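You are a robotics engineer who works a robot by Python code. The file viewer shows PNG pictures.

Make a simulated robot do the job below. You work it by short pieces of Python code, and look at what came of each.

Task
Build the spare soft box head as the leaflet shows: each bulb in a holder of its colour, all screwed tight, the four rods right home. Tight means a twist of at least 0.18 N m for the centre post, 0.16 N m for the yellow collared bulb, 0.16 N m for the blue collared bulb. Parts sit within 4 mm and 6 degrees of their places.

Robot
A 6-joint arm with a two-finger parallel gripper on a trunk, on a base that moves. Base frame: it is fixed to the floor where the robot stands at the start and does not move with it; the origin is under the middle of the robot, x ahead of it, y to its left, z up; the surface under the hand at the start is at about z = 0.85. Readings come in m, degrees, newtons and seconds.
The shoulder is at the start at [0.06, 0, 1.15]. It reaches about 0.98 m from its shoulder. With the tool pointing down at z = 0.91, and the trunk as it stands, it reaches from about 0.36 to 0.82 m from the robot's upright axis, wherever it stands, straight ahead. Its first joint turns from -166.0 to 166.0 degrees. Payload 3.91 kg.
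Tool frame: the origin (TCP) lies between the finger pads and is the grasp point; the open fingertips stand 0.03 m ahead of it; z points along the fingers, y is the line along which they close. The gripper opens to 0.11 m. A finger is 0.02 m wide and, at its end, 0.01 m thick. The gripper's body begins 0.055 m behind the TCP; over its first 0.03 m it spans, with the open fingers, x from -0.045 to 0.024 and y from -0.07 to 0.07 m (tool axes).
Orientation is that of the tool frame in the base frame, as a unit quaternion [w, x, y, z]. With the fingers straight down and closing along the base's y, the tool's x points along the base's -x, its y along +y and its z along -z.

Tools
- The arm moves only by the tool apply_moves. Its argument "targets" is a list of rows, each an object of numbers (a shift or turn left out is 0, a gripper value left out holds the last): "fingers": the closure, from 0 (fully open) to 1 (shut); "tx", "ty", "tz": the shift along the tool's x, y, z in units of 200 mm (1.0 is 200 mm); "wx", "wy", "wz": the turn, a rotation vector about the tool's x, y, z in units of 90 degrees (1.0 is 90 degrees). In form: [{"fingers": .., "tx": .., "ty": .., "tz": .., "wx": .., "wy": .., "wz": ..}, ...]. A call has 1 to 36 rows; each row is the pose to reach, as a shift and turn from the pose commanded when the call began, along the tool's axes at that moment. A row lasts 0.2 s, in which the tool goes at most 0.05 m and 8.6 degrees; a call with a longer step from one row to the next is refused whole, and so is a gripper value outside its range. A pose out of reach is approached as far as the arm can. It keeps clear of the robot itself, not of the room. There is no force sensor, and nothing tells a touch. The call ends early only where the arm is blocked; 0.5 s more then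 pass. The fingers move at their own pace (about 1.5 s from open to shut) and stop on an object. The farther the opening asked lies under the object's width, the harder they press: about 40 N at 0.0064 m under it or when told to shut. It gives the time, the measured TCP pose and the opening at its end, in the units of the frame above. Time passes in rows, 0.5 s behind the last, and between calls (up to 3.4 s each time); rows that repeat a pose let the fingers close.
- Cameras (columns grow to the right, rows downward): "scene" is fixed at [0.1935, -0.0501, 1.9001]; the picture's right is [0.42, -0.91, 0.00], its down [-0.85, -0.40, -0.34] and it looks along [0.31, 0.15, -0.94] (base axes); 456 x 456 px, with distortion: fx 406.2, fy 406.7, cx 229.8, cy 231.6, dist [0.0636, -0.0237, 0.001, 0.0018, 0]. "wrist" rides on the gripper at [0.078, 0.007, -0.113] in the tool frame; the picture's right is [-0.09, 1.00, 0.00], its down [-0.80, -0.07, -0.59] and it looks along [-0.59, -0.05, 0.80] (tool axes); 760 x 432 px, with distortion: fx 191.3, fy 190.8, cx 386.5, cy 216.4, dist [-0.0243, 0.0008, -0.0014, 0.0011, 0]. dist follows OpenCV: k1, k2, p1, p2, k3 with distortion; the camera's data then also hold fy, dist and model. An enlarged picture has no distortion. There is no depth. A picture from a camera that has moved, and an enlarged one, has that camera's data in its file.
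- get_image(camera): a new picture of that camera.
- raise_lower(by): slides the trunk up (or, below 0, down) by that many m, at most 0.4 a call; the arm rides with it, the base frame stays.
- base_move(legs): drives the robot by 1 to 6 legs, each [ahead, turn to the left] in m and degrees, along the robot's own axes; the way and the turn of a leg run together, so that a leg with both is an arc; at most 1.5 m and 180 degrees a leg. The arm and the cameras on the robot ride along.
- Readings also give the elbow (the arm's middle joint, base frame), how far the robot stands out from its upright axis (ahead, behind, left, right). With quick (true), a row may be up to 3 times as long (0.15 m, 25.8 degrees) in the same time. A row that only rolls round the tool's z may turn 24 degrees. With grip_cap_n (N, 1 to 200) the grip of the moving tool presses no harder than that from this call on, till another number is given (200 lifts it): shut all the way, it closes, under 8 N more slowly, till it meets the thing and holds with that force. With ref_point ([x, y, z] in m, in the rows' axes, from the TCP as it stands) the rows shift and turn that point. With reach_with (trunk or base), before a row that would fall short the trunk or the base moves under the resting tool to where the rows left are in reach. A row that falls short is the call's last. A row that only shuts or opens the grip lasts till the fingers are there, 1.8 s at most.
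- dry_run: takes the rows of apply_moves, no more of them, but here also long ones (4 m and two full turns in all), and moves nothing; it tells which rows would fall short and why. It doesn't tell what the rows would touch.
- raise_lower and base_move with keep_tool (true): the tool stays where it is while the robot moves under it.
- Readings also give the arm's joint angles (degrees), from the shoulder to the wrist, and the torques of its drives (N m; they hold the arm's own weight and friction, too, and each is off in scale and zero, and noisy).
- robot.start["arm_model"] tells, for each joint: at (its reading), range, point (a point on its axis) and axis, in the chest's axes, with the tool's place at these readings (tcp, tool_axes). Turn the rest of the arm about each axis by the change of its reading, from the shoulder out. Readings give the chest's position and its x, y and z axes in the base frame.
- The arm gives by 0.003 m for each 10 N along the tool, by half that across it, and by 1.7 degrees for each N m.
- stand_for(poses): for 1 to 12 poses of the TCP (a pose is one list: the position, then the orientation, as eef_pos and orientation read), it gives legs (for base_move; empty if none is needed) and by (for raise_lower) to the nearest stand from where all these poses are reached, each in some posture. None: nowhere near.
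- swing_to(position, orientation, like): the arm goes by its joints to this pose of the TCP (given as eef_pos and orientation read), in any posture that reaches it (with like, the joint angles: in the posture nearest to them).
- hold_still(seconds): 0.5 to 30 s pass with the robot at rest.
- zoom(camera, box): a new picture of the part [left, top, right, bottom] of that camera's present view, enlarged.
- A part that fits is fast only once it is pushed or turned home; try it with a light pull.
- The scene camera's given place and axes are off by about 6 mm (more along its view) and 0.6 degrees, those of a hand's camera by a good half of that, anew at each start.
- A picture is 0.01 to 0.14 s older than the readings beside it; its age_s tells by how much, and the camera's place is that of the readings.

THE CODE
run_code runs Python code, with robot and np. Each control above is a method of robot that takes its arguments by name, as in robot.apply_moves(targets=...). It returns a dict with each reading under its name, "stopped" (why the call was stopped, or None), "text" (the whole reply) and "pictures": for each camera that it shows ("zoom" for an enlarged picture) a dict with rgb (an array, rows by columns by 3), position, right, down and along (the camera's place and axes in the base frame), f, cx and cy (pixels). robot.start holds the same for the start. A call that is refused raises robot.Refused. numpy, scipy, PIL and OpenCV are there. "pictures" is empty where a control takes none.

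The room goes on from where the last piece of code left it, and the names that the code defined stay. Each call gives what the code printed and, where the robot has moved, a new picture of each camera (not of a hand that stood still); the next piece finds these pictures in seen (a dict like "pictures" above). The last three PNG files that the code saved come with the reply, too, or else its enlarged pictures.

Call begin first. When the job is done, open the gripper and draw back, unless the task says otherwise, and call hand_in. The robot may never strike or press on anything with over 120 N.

Request:
begin()

```text
The code runs in /workdir/runs/start0.
clock: 0.0
eef_pos: [0.3824, 0.196, 1.1147]
orientation: [0.0, 0.0, 1.0, 0.0]
grip_width: 0.1099
joint angles: [-31.4, 6.1, 0.0, 126.8, 0.0, 47.1, 31.4]
joint torques: [0.08, -11.81, 0.45, -6.68, -0.04, -0.09, 0.18]
elbow: [0.1307, 0.0421, 1.544]
trunk travel left (down, up): [-0.575, 0.035]
robot x, y, heading: [0.0012, -0.0036, -0.1]
stands out: [0.441, 0.26, 0.266, 0.263]
chest position: [-0.0002, -0.0001, 1.1489]
chest axes: [[1.0, 0.0, -0.0001], [0.0, 1.0, 0.0], [0.0001, 0.0, 1.0]]
at 0 s; pictures: scene, wrist
```

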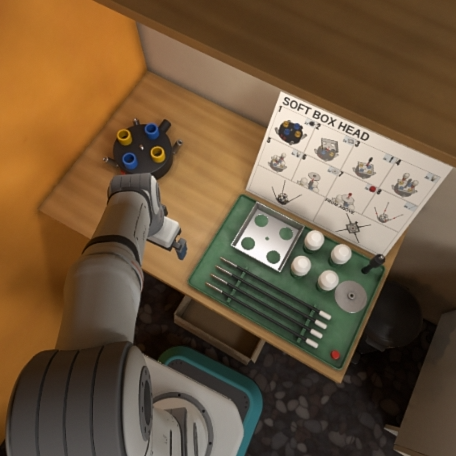

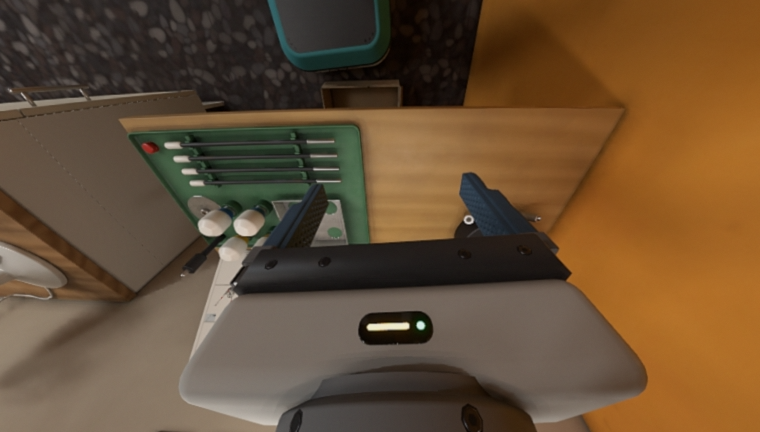

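```python
from PIL import Image
import cv2
def save(p,name):
    Image.fromarray(np.array(p['rgb']).astype(np.uint8)).save(name)
print(robot.start.keys())
print(robot.start['arm_model'])
r=robot.zoom(camera='scene',box=[250,80,450,280]); print(r['text']); save(r['pictures']['zoom'],'a.png')
print({k:v for k,v in r['pictures']['zoom'].items() if k!='rgb'}, r['pictures']['zoom']['rgb'].shape)
r=robot.zoom(camera='scene',box=[185,180,395,390]); save(r['pictures']['zoom'],'b.png')
r=robot.zoom(camera='scene',box=[95,100,195,200]); save(r['pictures']['zoom'],'c.png')
```

```text
dict_keys(['stopped', 'text', 'clock', 'eef_pos', 'orientation', 'grip_width', 'joint angles', 'joint torques', 'elbow', 'trunk travel left (down, up)', 'robot x, y, heading', 'stands out', 'chest position', 'chest axes', 'pictures', 'arm_model'])
{'at': [-31.38, 6.11, 0.0, 126.76, 0.0, 47.12, 31.38], 'range': [[-164.0, 164.0], [-84.0, 118.0], [0.0, 0.0], [2.0, 147.0], [-164.0, 164.0], [-115.0, 115.0], [-172.0, 172.0]], 'point': [[0.0599, 0.0, -0.1598], [0.0599, -0.0001, 0.0002], [0.0708, 0.0066, 0.1195], [0.1284, 0.0417, 0.3939], [0.2244, 0.1003, 0.341], [0.3818, 0.1963, 0.1698], [0.3818, 0.1963, 0.0998]], 'axis': [[0.0001, 0.0, -1.0], [-0.5207, 0.8537, 0.0], [0.0, 0.0, 0.0], [-0.5207, 0.8537, 0.0], [0.6257, 0.3816, -0.6804], [-0.5207, 0.8537, 0.0], [0.0001, 0.0, -1.0]], 'slides': [False, False, False, False, False, False, False], 'tcp': [0.3818, 0.1963, -0.0352], 'tool_axes': [[-1.0, -0.0001, -0.0001], [-0.0001, 1.0, 0.0], [0.0001, 0.0, -1.0]]}
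2.30 times; it has an f, cx and cy of its own
{'position': array([ 0.1935, -0.0501,  1.9001]), 'right': array([ 0.4243, -0.9055,  0.    ]), 'down': array([-0.8501, -0.3984, -0.3443]), 'along': array([ 0.3117,  0.1461, -0.9389]), 'f': 933.0, 'cx': -43.0, 'cy': 345.1, 'age_s': 0.103} (456, 456, 3)
at 0 s; pictures: a.png, b.png, c.png
```

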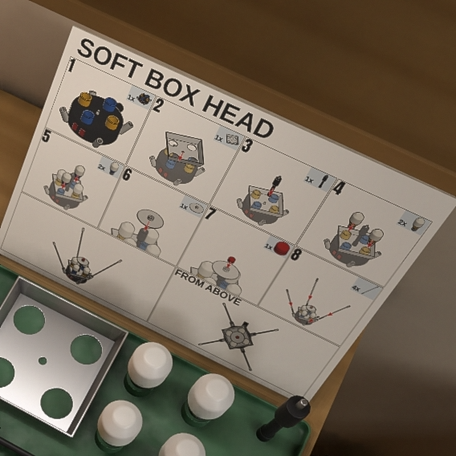

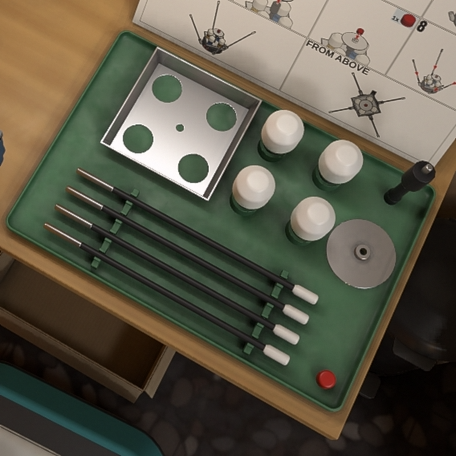

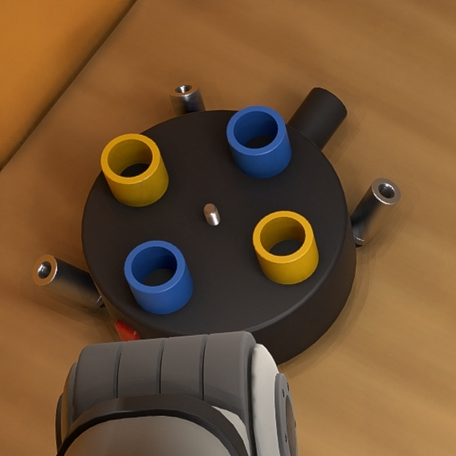

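```python
def z(cam,box,name=None,up=2):
    r=robot.zoom(camera=cam,box=box); p=r['pictures']['zoom']
    if name:
        im=Image.fromarray(np.array(p['rgb']).astype(np.uint8))
        if up!=1: im=im.resize((im.width*up,im.height*up),Image.LANCZOS)
        im.save(name)
    return p
z('scene',[270,100,346,176],'a.png');
z('scene',[345,135,425,215],'b.png');
z('scene',[255,140,335,220],'c.png');
```

```text
at 0 s; pictures: a.png, b.png, c.png
```

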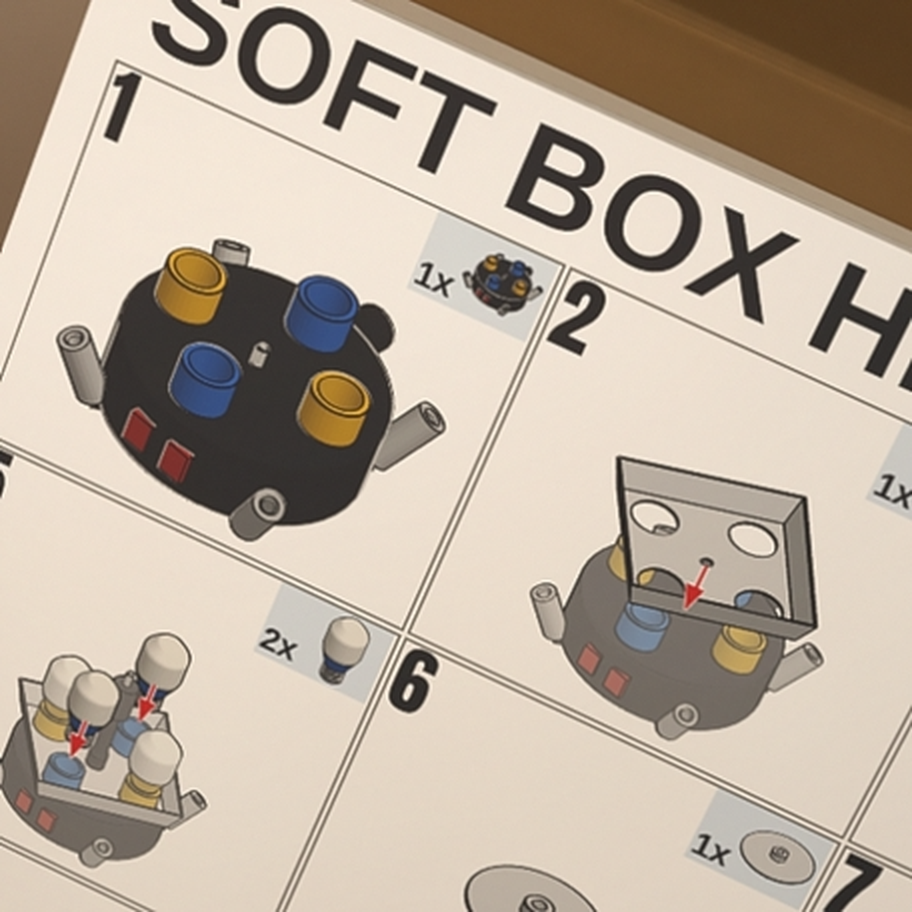

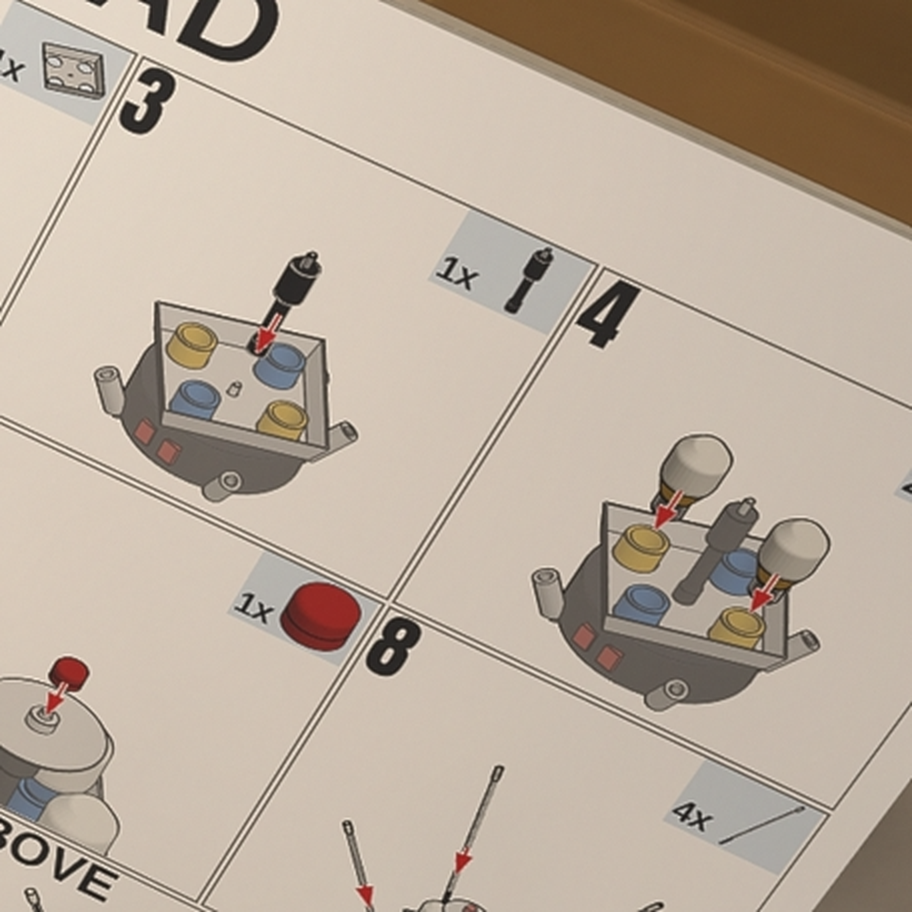

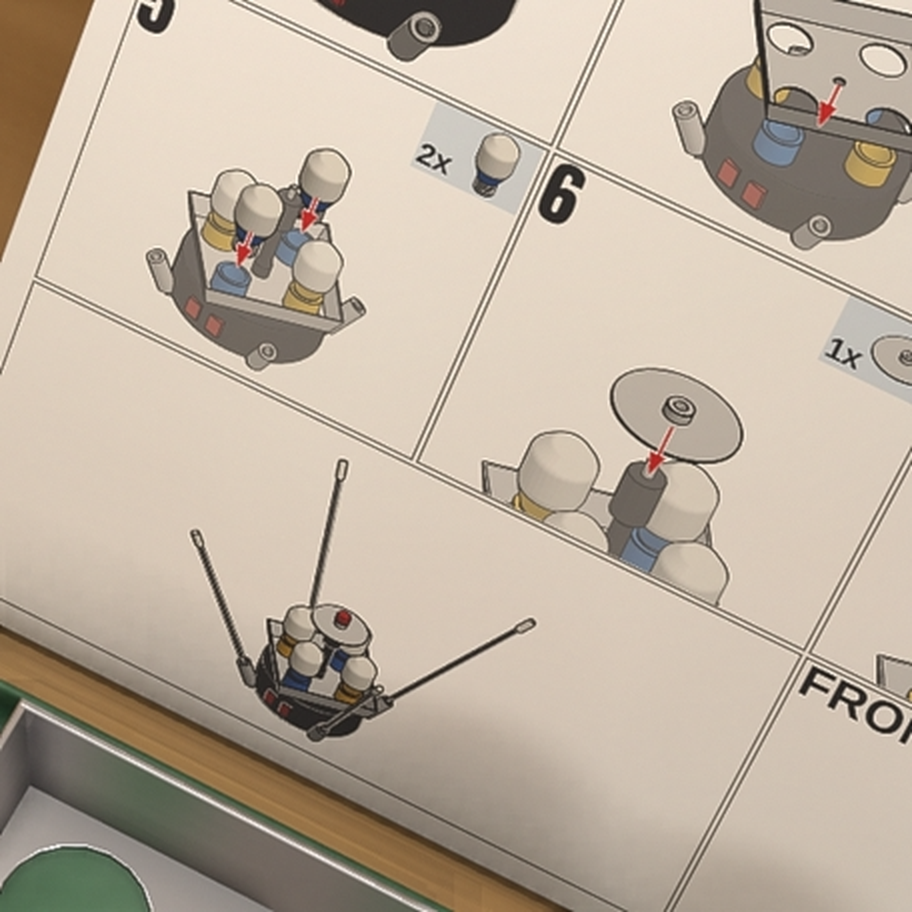

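```python
z('scene',[320,170,400,250],'a.png');
z('scene',[355,160,435,240],'b.png');
z('scene',[290,220,390,320],'c.png');
```

```text
at 0 s; pictures: a.png, b.png, c.png
```

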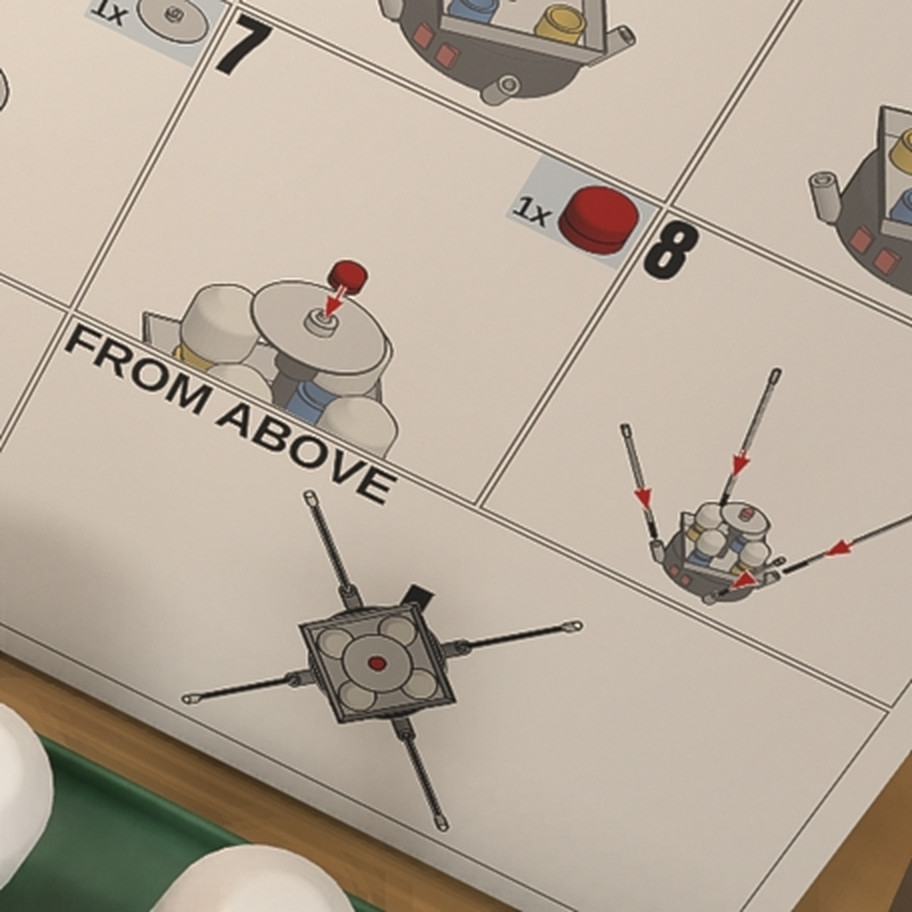

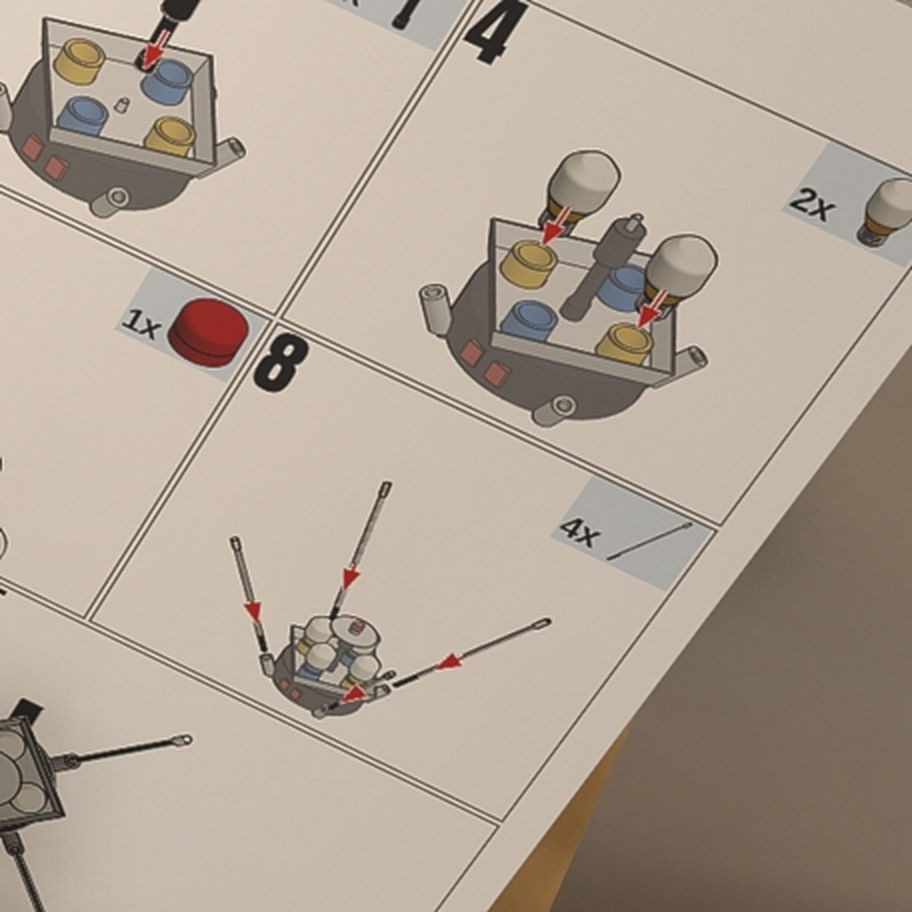

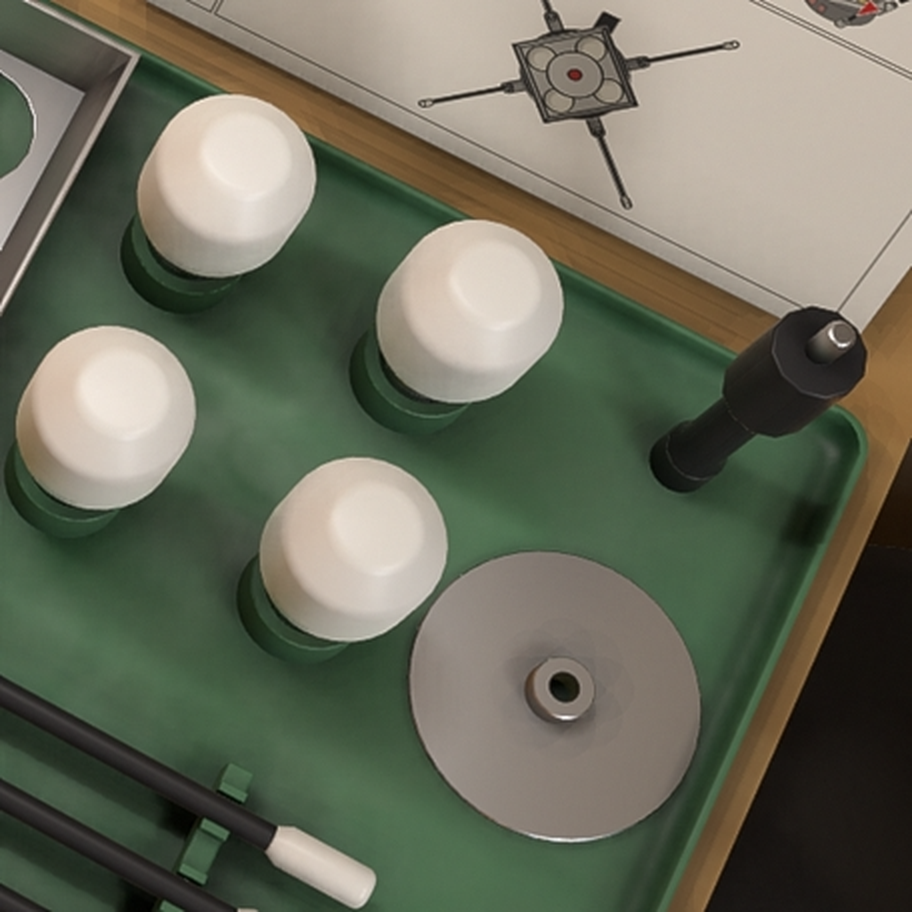

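```python
from scipy.spatial.transform import Rotation as Rot
np.set_printoptions(precision=4,suppress=True,linewidth=150)
for c,p in robot.start['pictures'].items(): print(c,{k:v for k,v in p.items() if k!='rgb'})
def camR(p):
    return np.array([p['right'],p['down'],p['along']],float)
def Kd(p):
    K=np.array([[p['f'],0,p['cx']],[0,p.get('fy',p['f']),p['cy']],[0,0,1.]])
    d=np.array(p.get('dist',[0,0,0,0,0]),float)
    return K,d
def ray(p,u,v):
    K,d=Kd(p)
    x=cv2.undistortPoints(np.array([[[u,v]]],float),K,d)[0,0]
    r=camR(p).T@np.array([x[0],x[1],1.]); return np.array(p['position'],float),r/np.linalg.norm(r)
def hit(p,u,v,zz):
    o,r=ray(p,u,v); return o+r*(zz-o[2])/r[2]
def proj(p,X):
    X=np.atleast_2d(np.array(X,float)); K,d=Kd(p)
    Y=(X-np.array(p['position']))@camR(p).T
    uv,_=cv2.projectPoints(Y,np.zeros(3),np.zeros(3),K,d); return uv[:,0,:]
S=robot.start['pictures']['scene']
for n,(u,v,zz) in dict(tabFL=(39,209,.85),tabBL=(148,69,.85),tabFR=(340,383,.85),head=(141,147,.91),refl=(268,239,.855),b1=(314,239,.95),b2=(341,253,.95),b3=(301,265,.95),b4=(328,279,.95),post=(364,271,.855),disc=(351,296,.86),cap=(335,355,.86),rodtip=(206,283,.87),rodend=(317,345,.87),leafBL=(246,189,.85),leafBR=(385,255,.85)).items():
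    print(n,hit(S,u,v,zz))
```

```text
scene {'position': array([ 0.1935, -0.0501,  1.9001]), 'right': array([ 0.4243, -0.9055,  0.    ]), 'down': array([-0.8501, -0.3984, -0.3443]), 'along': array([ 0.3117,  0.1461, -0.9389]), 'f': 406.2, 'cx': 229.8, 'cy': 231.6, 'fy': 406.7, 'dist': array([ 0.0636, -0.0237,  0.001 ,  0.0018,  0.    ]), 'model': 'radial', 'age_s': 0.103}
wrist {'position': array([0.3034, 0.2051, 1.2273]), 'right': array([ 0.0878,  0.9961, -0.0001]), 'down': array([ 0.8013, -0.0706,  0.5941]), 'along': array([ 0.5918, -0.0521, -0.8044]), 'f': 191.3, 'cx': 386.5, 'cy': 216.4, 'fy': 190.8, 'dist': array([-0.0243,  0.0008, -0.0014,  0.0011,  0.    ]), 'model': 'radial', 'age_s': 0.02}
tabFL [0.3776 0.6224 0.85  ]
tabBL [0.9309 0.5841 0.85  ]
tabFR [ 0.305  -0.2887  0.85  ]
head [0.6448 0.4359 0.91  ]
refl [0.5652 0.0094 0.855 ]
b1 [ 0.5795 -0.0984  0.95  ]
b2 [ 0.5735 -0.1703  0.95  ]
b3 [ 0.5042 -0.094   0.95  ]
b4 [ 0.4994 -0.1643  0.95  ]
post [ 0.5903 -0.2529  0.855 ]
disc [ 0.5117 -0.2431  0.86  ]
cap [ 0.3584 -0.2549  0.86  ]
rodtip [0.3818 0.106  0.87  ]
rodend [ 0.3599 -0.206   0.87  ]
leafBL [0.6792 0.1264 0.85  ]
leafBR [ 0.6578 -0.2898  0.85  ]
at 0 s; pictures: none, as the robot has not moved
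```

```python
z('wrist',[165,180,305,290],'a.png',1);
z('scene',[0,0,456,456],'b.png');
z('wrist',[125,110,375,210],'c.png',1);
```

```text
at 0 s; pictures: a.png, b.png, c.png
```

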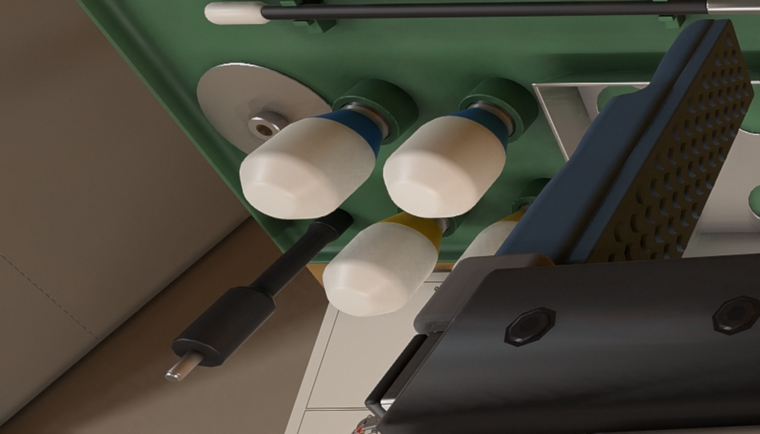

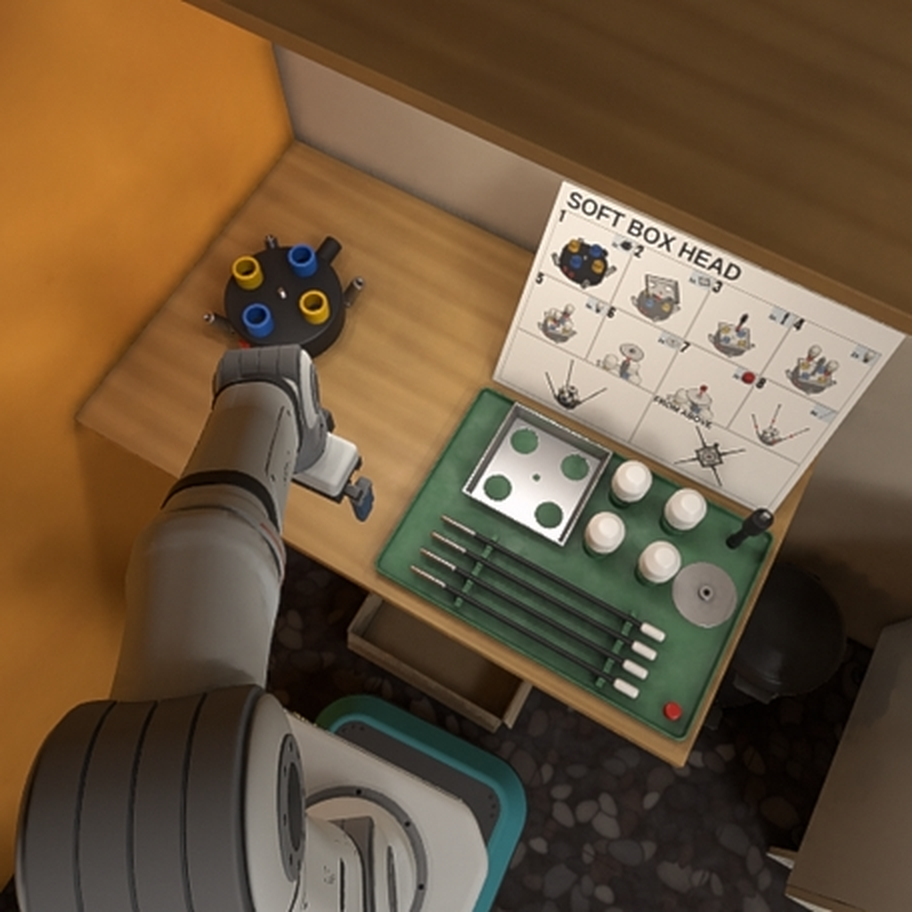

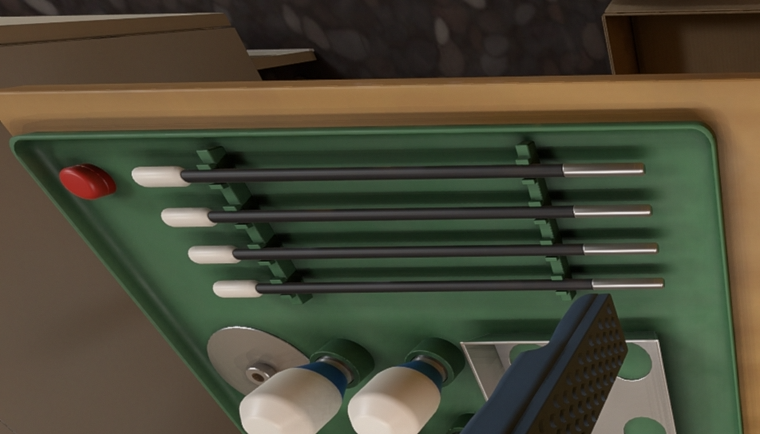

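```python
W=robot.start['pictures']['wrist']
for uv in [(465,103),(483,2)]: print('wall-floor',hit(W,*uv,0))
for uv in [(625,108),(120,119),(545,235)]: print('table',hit(W,*uv,0.85))
for zz in [1.2,1.3,1.4,1.5,1.6]:
    print(zz,[hit(S,u,v,zz) for u,v in [(92,0),(137,21),(300,95),(455,167)]])
print('corner line',[hit(S,147,68,zz) for zz in (.85,.8)],[hit(S,137,22,zz) for zz in (1.0,1.05,1.1,1.15)])
print('leaf top',[ (hit(S,281,91,zz),hit(S,452,167,zz)) for zz in (1.05,1.1,1.15)])
print(robot.start['text'])
help(robot.apply_moves)
print([a for a in dir(robot) if not a.startswith('_')])
```

```text
wall-floor [0.4595 0.6308 0.    ]
wall-floor [0.0637 0.655  0.    ]
table [0.3796 0.6242 0.85  ]
table [ 0.3138 -0.2948  0.85  ]
table [0.6811 0.5992 0.85  ]
1.2 [array([0.7984, 0.5785, 1.2   ]), array([0.7894, 0.4576, 1.2   ]), array([0.7606, 0.0551, 1.2   ]), array([ 0.7273, -0.2744,  1.2   ])]
1.3 [array([0.712 , 0.4887, 1.3   ]), array([0.7043, 0.3851, 1.3   ]), array([0.6796, 0.0401, 1.3   ]), array([ 0.6511, -0.2424,  1.3   ])]
1.4 [array([0.6256, 0.3989, 1.4   ]), array([0.6192, 0.3126, 1.4   ]), array([0.5986, 0.0251, 1.4   ]), array([ 0.5748, -0.2103,  1.4   ])]
1.5 [array([0.5392, 0.3091, 1.5   ]), array([0.5341, 0.2401, 1.5   ]), array([0.5176, 0.01  , 1.5   ]), array([ 0.4986, -0.1783,  1.5   ])]
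1.6 [array([0.4528, 0.2194, 1.6   ]), array([0.449 , 0.1675, 1.6   ]), array([ 0.4366, -0.005 ,  1.6   ]), array([ 0.4223, -0.1462,  1.6   ])]
corner line [array([0.933 , 0.5889, 0.85  ]), array([0.9682, 0.6193, 0.8   ])] [array([0.9565, 0.6009, 1.    ]), array([0.9141, 0.5647, 1.05  ]), array([0.8717, 0.5286, 1.1   ]), array([0.8293, 0.4924, 1.15  ])]
leaf top [(array([0.8734, 0.1258, 1.05  ]), array([ 0.8389, -0.3163,  1.05  ])), (array([0.8334, 0.1154, 1.1   ]), array([ 0.8009, -0.3007,  1.1   ])), (array([0.7934, 0.1051, 1.15  ]), array([ 0.7629, -0.285 ,  1.15  ]))]
clock: 0.0
eef_pos: [0.3824, 0.196, 1.1147]
orientation: [0.0, 0.0, 1.0, 0.0]
grip_width: 0.1099
joint angles: [-31.4, 6.1, 0.0, 126.8, 0.0, 47.1, 31.4]
joint torques: [0.08, -11.81, 0.45, -6.68, -0.04, -0.09, 0.18]
elbow: [0.1307, 0.0421, 1.544]
trunk travel left (down, up): [-0.575, 0.035]
robot x, y, heading: [0.0012, -0.0036, -0.1]
stands out: [0.441, 0.26, 0.266, 0.263]
chest position: [-0.0002, -0.0001, 1.1489]
chest axes: [[1.0, 0.0, -0.0001], [0.0, 1.0, 0.0], [0.0001, 0.0, 1.0]]
Help on function call in module __main__:

call(**given)

['Refused', 'start']
at 0 s; pictures: none, as the robot has not moved
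```

```python
class St: pass
st=St()
def q2R(q): return Rot.from_quat([q[1],q[2],q[3],q[0]]).as_matrix()
def R2q(R):
    q=Rot.from_matrix(R).as_quat(); return [float(q[3]),float(q[0]),float(q[1]),float(q[2])]
RD=np.array([[-1,0,0],[0,1,0],[0,0,-1.]])
def Rz(a): return Rot.from_euler('z',a,degrees=True).as_matrix()
def Ry(a): return Rot.from_euler('y',a,degrees=True).as_matrix()
def Rx(a): return Rot.from_euler('x',a,degrees=True).as_matrix()
def down(yaw=0): return Rz(yaw)@RD
st.P=np.array([0.3816,0.1962,1.1140]); st.R=RD.copy(); st.last=robot.start; st.log=[]
def rowof(P,R,f=None):
    t=st.R.T@(np.array(P)-st.P)/0.2
    w=Rot.from_matrix(st.R.T@R).as_rotvec(degrees=True)/90
    d=dict(tx=float(t[0]),ty=float(t[1]),tz=float(t[2]),wx=float(w[0]),wy=float(w[1]),wz=float(w[2]))
    if f is not None: d['fingers']=float(f)
    return d
def rep(r,tag=''):
    P=np.array(r['eef_pos']);R=q2R(r['orientation'])
    e=Rot.from_matrix(R@st.R.T).as_rotvec(degrees=True)
    print(tag,'t=%.1f'%r['clock'],'P',P,'dP mm',np.round((P-st.P)*1000,1),'dR',np.round(e,2),'w',r['grip_width'],'\n   q',r['joint angles'],'tau',r['joint torques'],'STOP:'+str(r['stopped']) if r['stopped'] else '')
def send(poses,f=None,verbose=True,**kw):
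    # poses: list of (P,R) or (P,R,f)
    rows=[rowof(p[0],p[1],p[2] if len(p)>2 else f) for p in poses]
    r=robot.apply_moves(targets=rows,**kw)
    st.P=np.array(poses[-1][0],float); st.R=np.array(poses[-1][1]); st.last=r
    st.log.append((st.P.copy(),st.R.copy(),{k:v for k,v in r.items() if k!='pictures'}))
    if verbose or r['stopped']: rep(r)
    if r['stopped']:
        print(r['text']); sync(r); raise RuntimeError('stopped')
    return r
def sync(r=None):
    r=r or st.last
    st.P=np.array(r['eef_pos'],float); st.R=q2R(r['orientation'])
def interp(P0,R0,P,R,step=0.03,rstep=7.5):
    w=Rot.from_matrix(R0.T@R).as_rotvec(degrees=True)
    pure=np.linalg.norm(P-P0)<1e-9 and np.hypot(w[0],w[1])<1e-6
    n=max(1,int(np.ceil(np.linalg.norm(P-P0)/step-1e-9)),int(np.ceil(np.linalg.norm(w)/rstep-1e-9)))
    return [(P0+(P-P0)*k/n,R0@Rot.from_rotvec(w*k/n,degrees=True).as_matrix()) for k in range(1,n+1)]
def go(P=None,R=None,f=None,step=0.03,rstep=7.5,verbose=True,hold=0,**kw):
    P=st.P.copy() if P is None else np.array(P,float); R=st.R.copy() if R is None else R
    L=interp(st.P,st.R,P,R,step,rstep)+[(P,R)]*hold
    for i in range(0,len(L),36):
        r=send(L[i:i+36],f,verbose and i+36>=len(L),**kw)
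    return r
def dry(P,R):
    L=interp(st.P,st.R,np.array(P,float),R,0.1,20)
    r=robot.dry_run(targets=[rowof(*p) for p in L]); print(r['text']); return r
dry([0.46,0.2,1.12],Ry(-55)@RD)
r=go([0.46,0.2,1.12],Ry(-55)@RD)
print(r['text']); print(r['pictures'].keys())
```

```text
every row is in reach
 t=2.1 P [0.4593 0.1983 1.1208] dP mm [-0.7 -1.7  0.8] dR [ 0.1  -0.03  0.05] w 0.1099 
   q [-40.7, 7.5, 0.0, 142.9, -115.6, 36.3, 147.1] tau [-0.71, -11.41, 0.47, -5.81, -0.22, 0.71, 0.14] 
clock: 2.1
eef_pos: [0.4593, 0.1983, 1.1208]
orientation: [0.462, 0.0, 0.887, 0.001]
grip_width: 0.1099
joint angles: [-40.7, 7.5, 0.0, 142.9, -115.6, 36.3, 147.1]
joint torques: [-0.71, -11.41, 0.47, -5.81, -0.22, 0.71, 0.14]
elbow: [0.128, 0.0565, 1.5403]
joints allow a turn about the tool's z of: [20.0, -320.0]
trunk travel left (down, up): [-0.575, 0.035]
robot x, y, heading: [0.0012, -0.0036, -0.1]
stands out: [0.49, 0.26, 0.269, 0.263]
chest position: [-0.0005, -0.0003, 1.149]
chest axes: [[1.0, -0.0001, 0.0001], [0.0001, 1.0, 0.0001], [-0.0001, -0.0001, 1.0]]
dict_keys([])
at 2 s; pictures: scene, wrist
```

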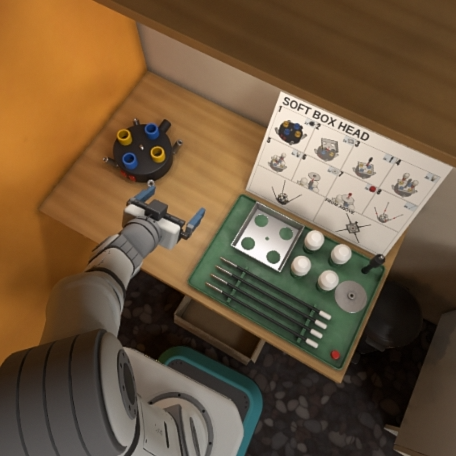

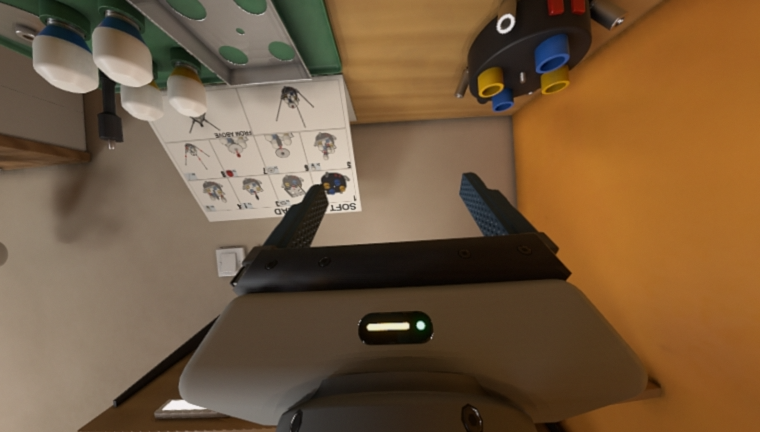

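```python
W1=seen['wrist']; print({k:v for k,v in W1.items() if k!='rgb'})
o1,r1=ray(S,92,0); o2,r2=ray(S,455,167); n=np.cross(r1,r2)
o,r=ray(W1,661,393); print('edge pt',o+r*(n@(o1-o))/(n@r))
o,r=ray(W1,115,403); print('bracket end',o+r*(n@(o1-o))/(n@r))
z('wrist',[440,0,640,114],'a.png',1)
z('wrist',[560,318,760,432],'b.png',1)
z('scene',[100,108,190,198],'c.png')
```

```text
{'position': array([0.3204, 0.2066, 1.1208]), 'right': array([0.0534, 0.9959, 0.0723]), 'down': array([-0.0278, -0.0708,  0.9971]), 'along': array([ 0.9982, -0.0552,  0.0239]), 'f': 191.3, 'cx': 386.5, 'cy': 216.4, 'fy': 190.8, 'dist': array([-0.0243,  0.0008, -0.0014,  0.0011,  0.    ]), 'model': 'radial', 'age_s': 0.046}
edge pt [0.6133 0.5991 1.4368]
bracket end [ 0.5712 -0.2681  1.3984]
at 2 s; pictures: a.png, b.png, c.png
```

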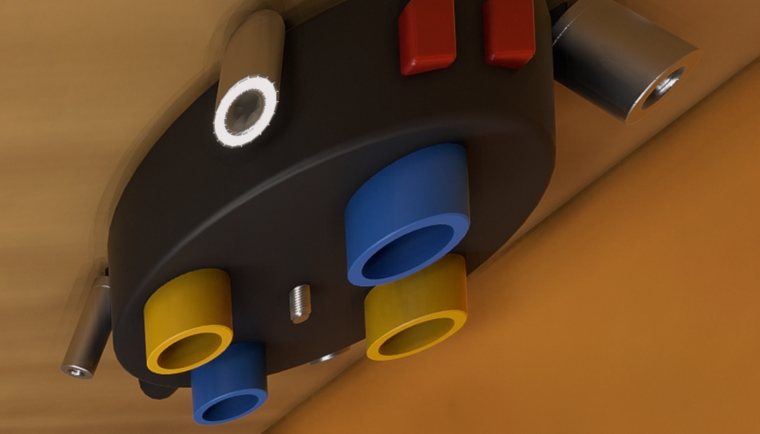

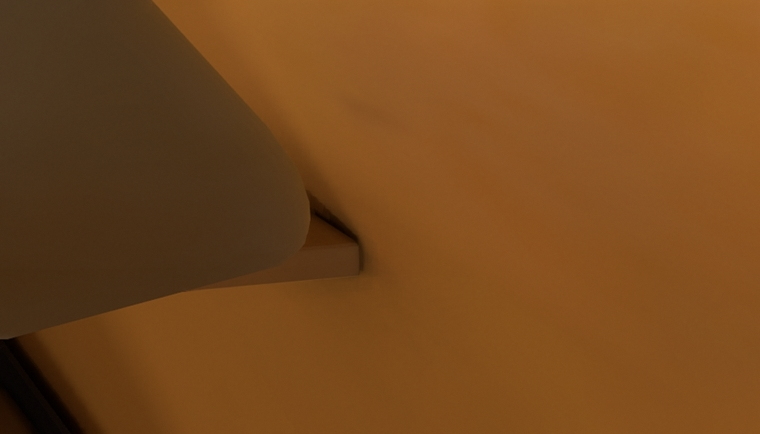

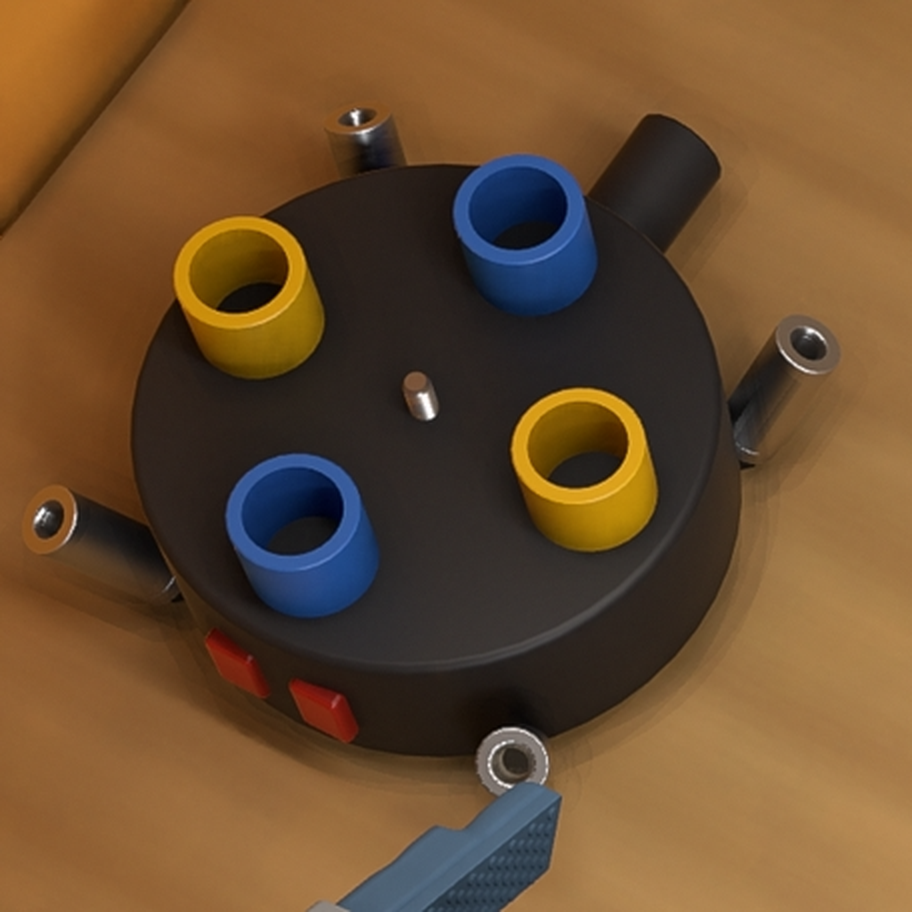

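```python
def tri(obs):
    A=np.zeros((3,3));b=np.zeros(3);rs=[]
    for p,u,v in obs:
        o,r=ray(p,u,v);M=np.eye(3)-np.outer(r,r);A+=M;b+=M@o;rs.append((o,M))
    X=np.linalg.solve(A,b); return X,np.round([1000*np.linalg.norm(M@(X-o)) for o,M in rs],1)
print('box L',tri([(S,174,317),(W,400,82)]))
print('box R',tri([(S,252,362),(W,322,83)]))
for zz in (0.1,0.2,0.3): print(zz,[hit(W,u,v,zz) for u,v in [(300,70),(380,66),(390,40),(275,25)]])
z('scene',[140,270,320,450],'a.png')
r=go([0.36,0.2,1.14],RD)
z('wrist',[200,0,520,182],'b.png',1)
```

```text
box L (array([0.3244, 0.264 , 0.1938]), array([3.2, 3.2]))
box R (array([ 0.2998, -0.0995,  0.1416]), array([1.3, 1.3]))
0.1 [array([ 0.2376, -0.2009,  0.1   ]), array([0.2588, 0.178 , 0.1   ]), array([0.1709, 0.2315, 0.1   ]), array([ 0.0733, -0.256 ,  0.1   ])]
0.2 [array([ 0.2434, -0.1649,  0.2   ]), array([0.2628, 0.1804, 0.2   ]), array([0.1827, 0.2291, 0.2   ]), array([ 0.0937, -0.2151,  0.2   ])]
0.3 [array([ 0.2492, -0.1289,  0.3   ]), array([0.2668, 0.1828, 0.3   ]), array([0.1944, 0.2268, 0.3   ]), array([ 0.1141, -0.1742,  0.3   ])]
 t=4.2 P [0.3601 0.2013 1.142 ] dP mm [0.1 1.3 2. ] dR [ 0.23  0.11 -0.11] w 0.1099 
   q [-33.5, 1.7, 0.0, 126.9, 0.3, 51.5, 33.4] tau [0.43, -10.35, 0.55, -7.43, 0.08, -0.07, 0.12]
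at 4 s; pictures: scene, wrist, a.png, b.png
```

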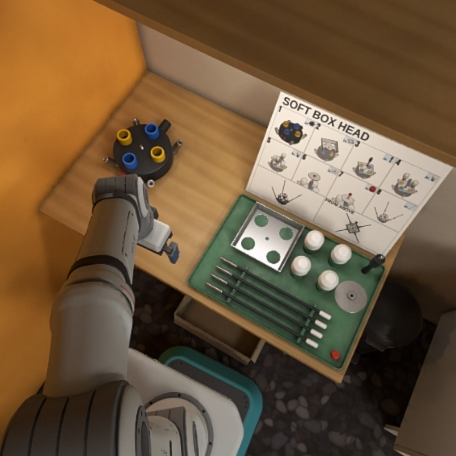

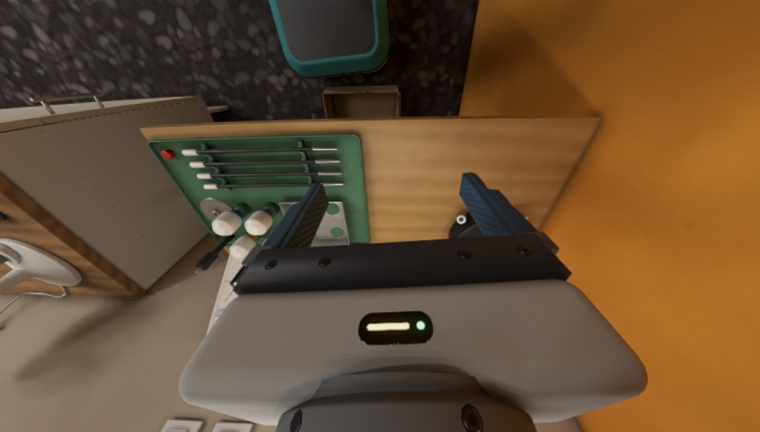

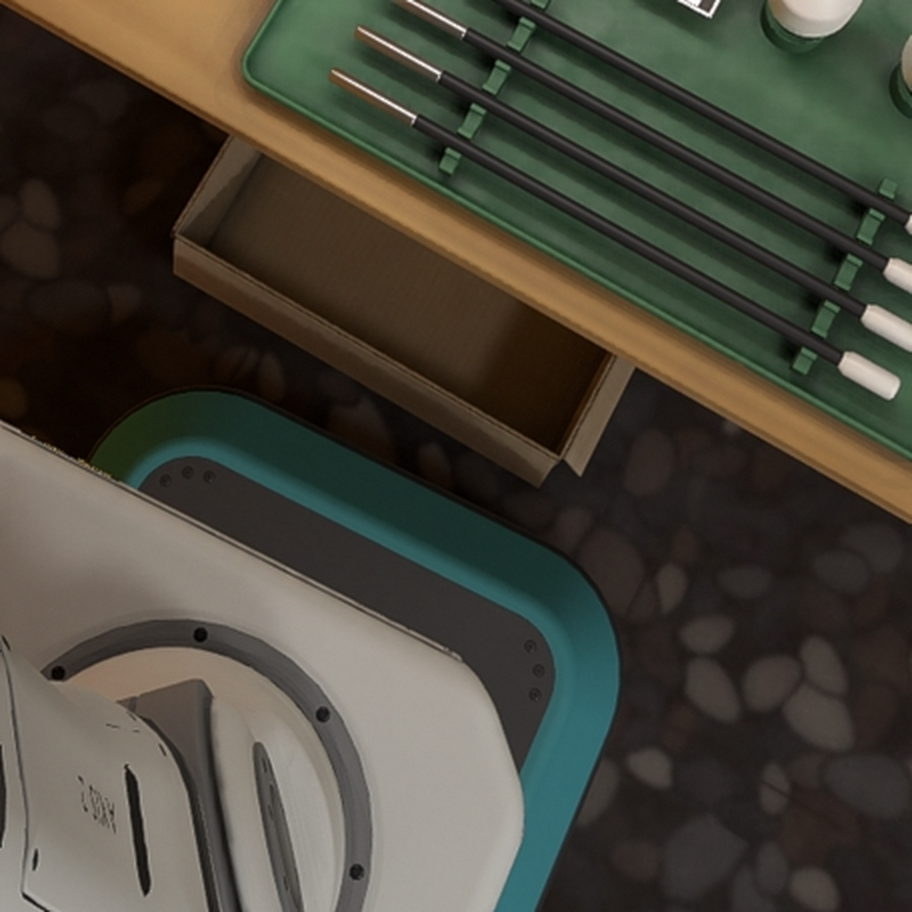

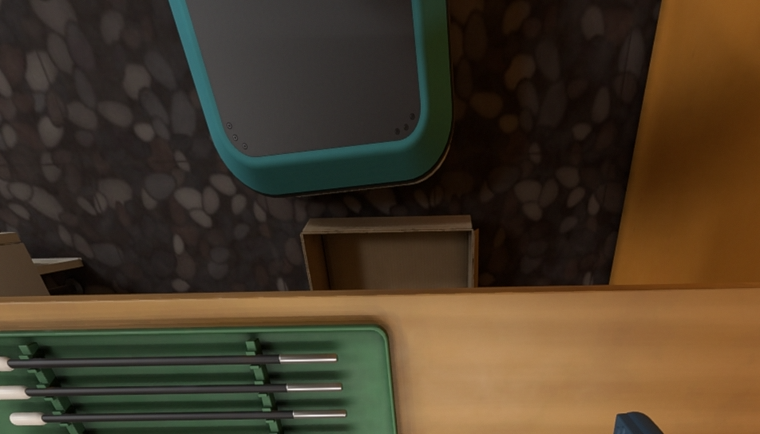

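```python
r=go([0.40,0.2,1.14],down(90),rstep=8)
Wa=robot.get_image(camera='wrist')['pictures']['wrist']; save(Wa,'a.png')
r=go([0.40,0.2,1.14],down(170),rstep=20)
```

```text
t=7.1 P [0.3996 0.2005 1.1407] dP mm [-0.4  0.5  0.7] dR [-0.24  0.08  0.24] w 0.1099 
   q [-30.7, 6.2, 0.0, 121.8, -0.3, 52.3, -59.3] tau [-0.05, -11.99, 0.22, -7.36, -0.08, -0.16, 0.19] 
 t=8.4 P [0.3999 0.2003 1.1405] dP mm [-0.1  0.3  0.5] dR [-0.12 -0.1   0.13] w 0.1099 
   q [-30.6, 6.1, 0.0, 122.1, -0.1, 51.9, -139.5] tau [0.4, -12.54, 0.32, -7.0, 0.07, -0.19, 0.16]
at 8 s; pictures: scene, wrist, a.png
```

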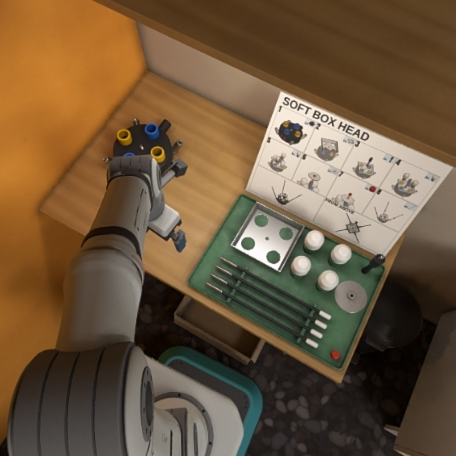

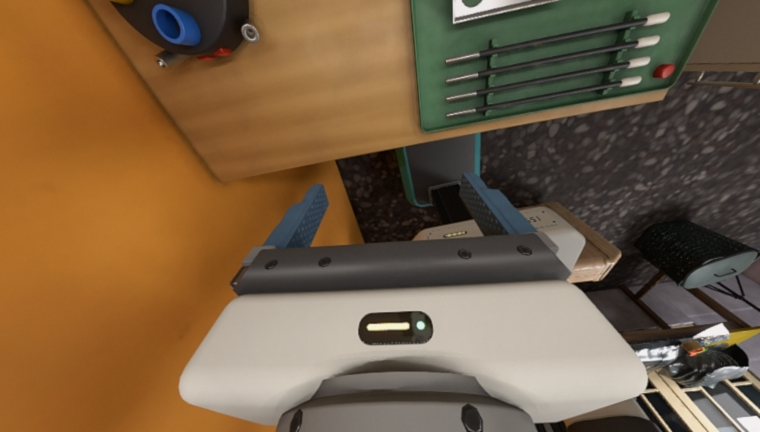

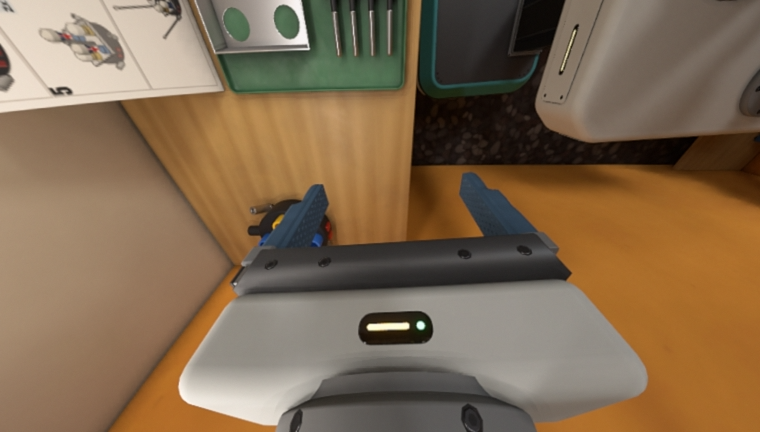

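```python
r=go([0.40,0.2,1.14],down(0),rstep=20)
r=go([0.38,0.1,1.16],down(0))
r=robot.base_move(legs=[[-0.10,0],[0,-90],[-0.22,0],[0,90]]); print(r['text']); st.last=r; sync()
```

```text
t=10.7 P [0.4012 0.1989 1.142 ] dP mm [ 1.2 -1.1  2. ] dR [-0.23 -0.   -0.46] w 0.1099 
   q [-30.4, 6.2, 0.0, 121.7, -0.2, 52.3, 30.9] tau [0.02, -12.57, 0.37, -7.44, 0.06, -0.12, 0.08] 
 t=11.9 P [0.3789 0.0983 1.1623] dP mm [-1.1 -1.7  2.3] dR [-0.11 -0.   -0.  ] w 0.1099 
   q [-17.2, -3.8, 0.0, 129.4, 0.0, 54.4, 17.2] tau [-0.04, -8.65, 0.43, -7.26, -0.04, -0.04, 0.15] 
clock: 23.2
eef_pos: [0.2861, 0.3075, 1.1619]
orientation: [0.001, 0.009, 1.0, 0.001]
grip_width: 0.1099
joint angles: [-17.1, -3.9, 0.0, 129.4, 0.0, 54.3, 17.1]
joint torques: [0.2, -8.4, 0.31, -7.68, 0.09, -0.09, 0.09]
elbow: [-0.0272, 0.2153, 1.5521]
trunk travel left (down, up): [-0.575, 0.035]
robot x, y, heading: [-0.0971, 0.2138, -1.0]
stands out: [0.433, 0.26, 0.263, 0.263]
chest position: [-0.0962, 0.2146, 1.1503]
chest axes: [[0.9999, -0.0145, 0.0001], [0.0145, 0.9999, 0.0001], [-0.0001, -0.0001, 1.0]]
at 23 s; pictures: scene, wrist
```

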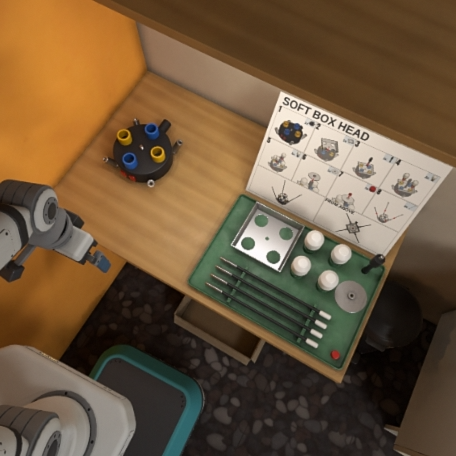

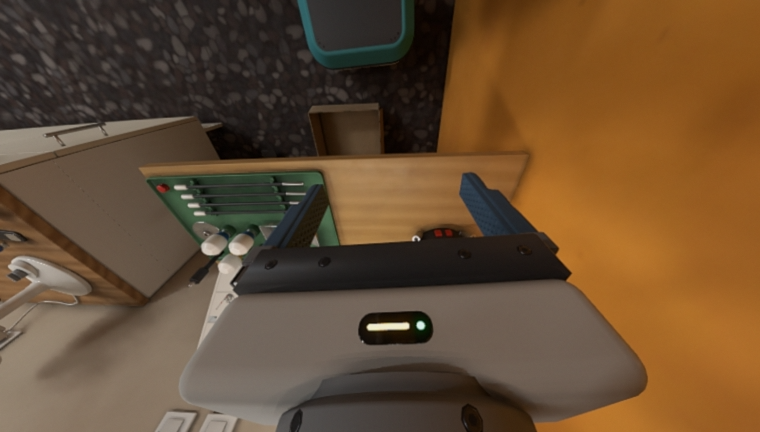

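```python
ref={}
for n,b in dict(head=[100,110,190,200],refl=[225,195,310,280],bulbs=[280,220,356,296],post=[325,240,401,316],cap=[295,300,371,376],tips=[195,245,271,321]).items():
    ref[n]=z('scene',b)
r=robot.base_move(legs=[[0.10,0]]); print(r['text']); st.last=r; sync()
```

```text
clock: 24.7
eef_pos: [0.3862, 0.3076, 1.1621]
orientation: [0.002, 0.006, 1.0, 0.001]
grip_width: 0.1099
joint angles: [-17.1, -3.9, 0.0, 129.4, 0.0, 54.3, 17.1]
joint torques: [-0.01, -8.67, 0.09, -7.43, -0.03, -0.09, 0.16]
elbow: [0.0756, 0.2165, 1.5538]
trunk travel left (down, up): [-0.575, 0.035]
robot x, y, heading: [0.0068, 0.2123, -0.7]
stands out: [0.434, 0.26, 0.263, 0.263]
chest position: [0.006, 0.2135, 1.1494]
chest axes: [[0.9999, -0.0109, -0.0006], [0.0109, 0.9999, 0.0], [0.0006, 0.0, 1.0]]
at 25 s; pictures: scene, wrist, 035_zoom.png, 036_zoom.png, 037_zoom.png
```

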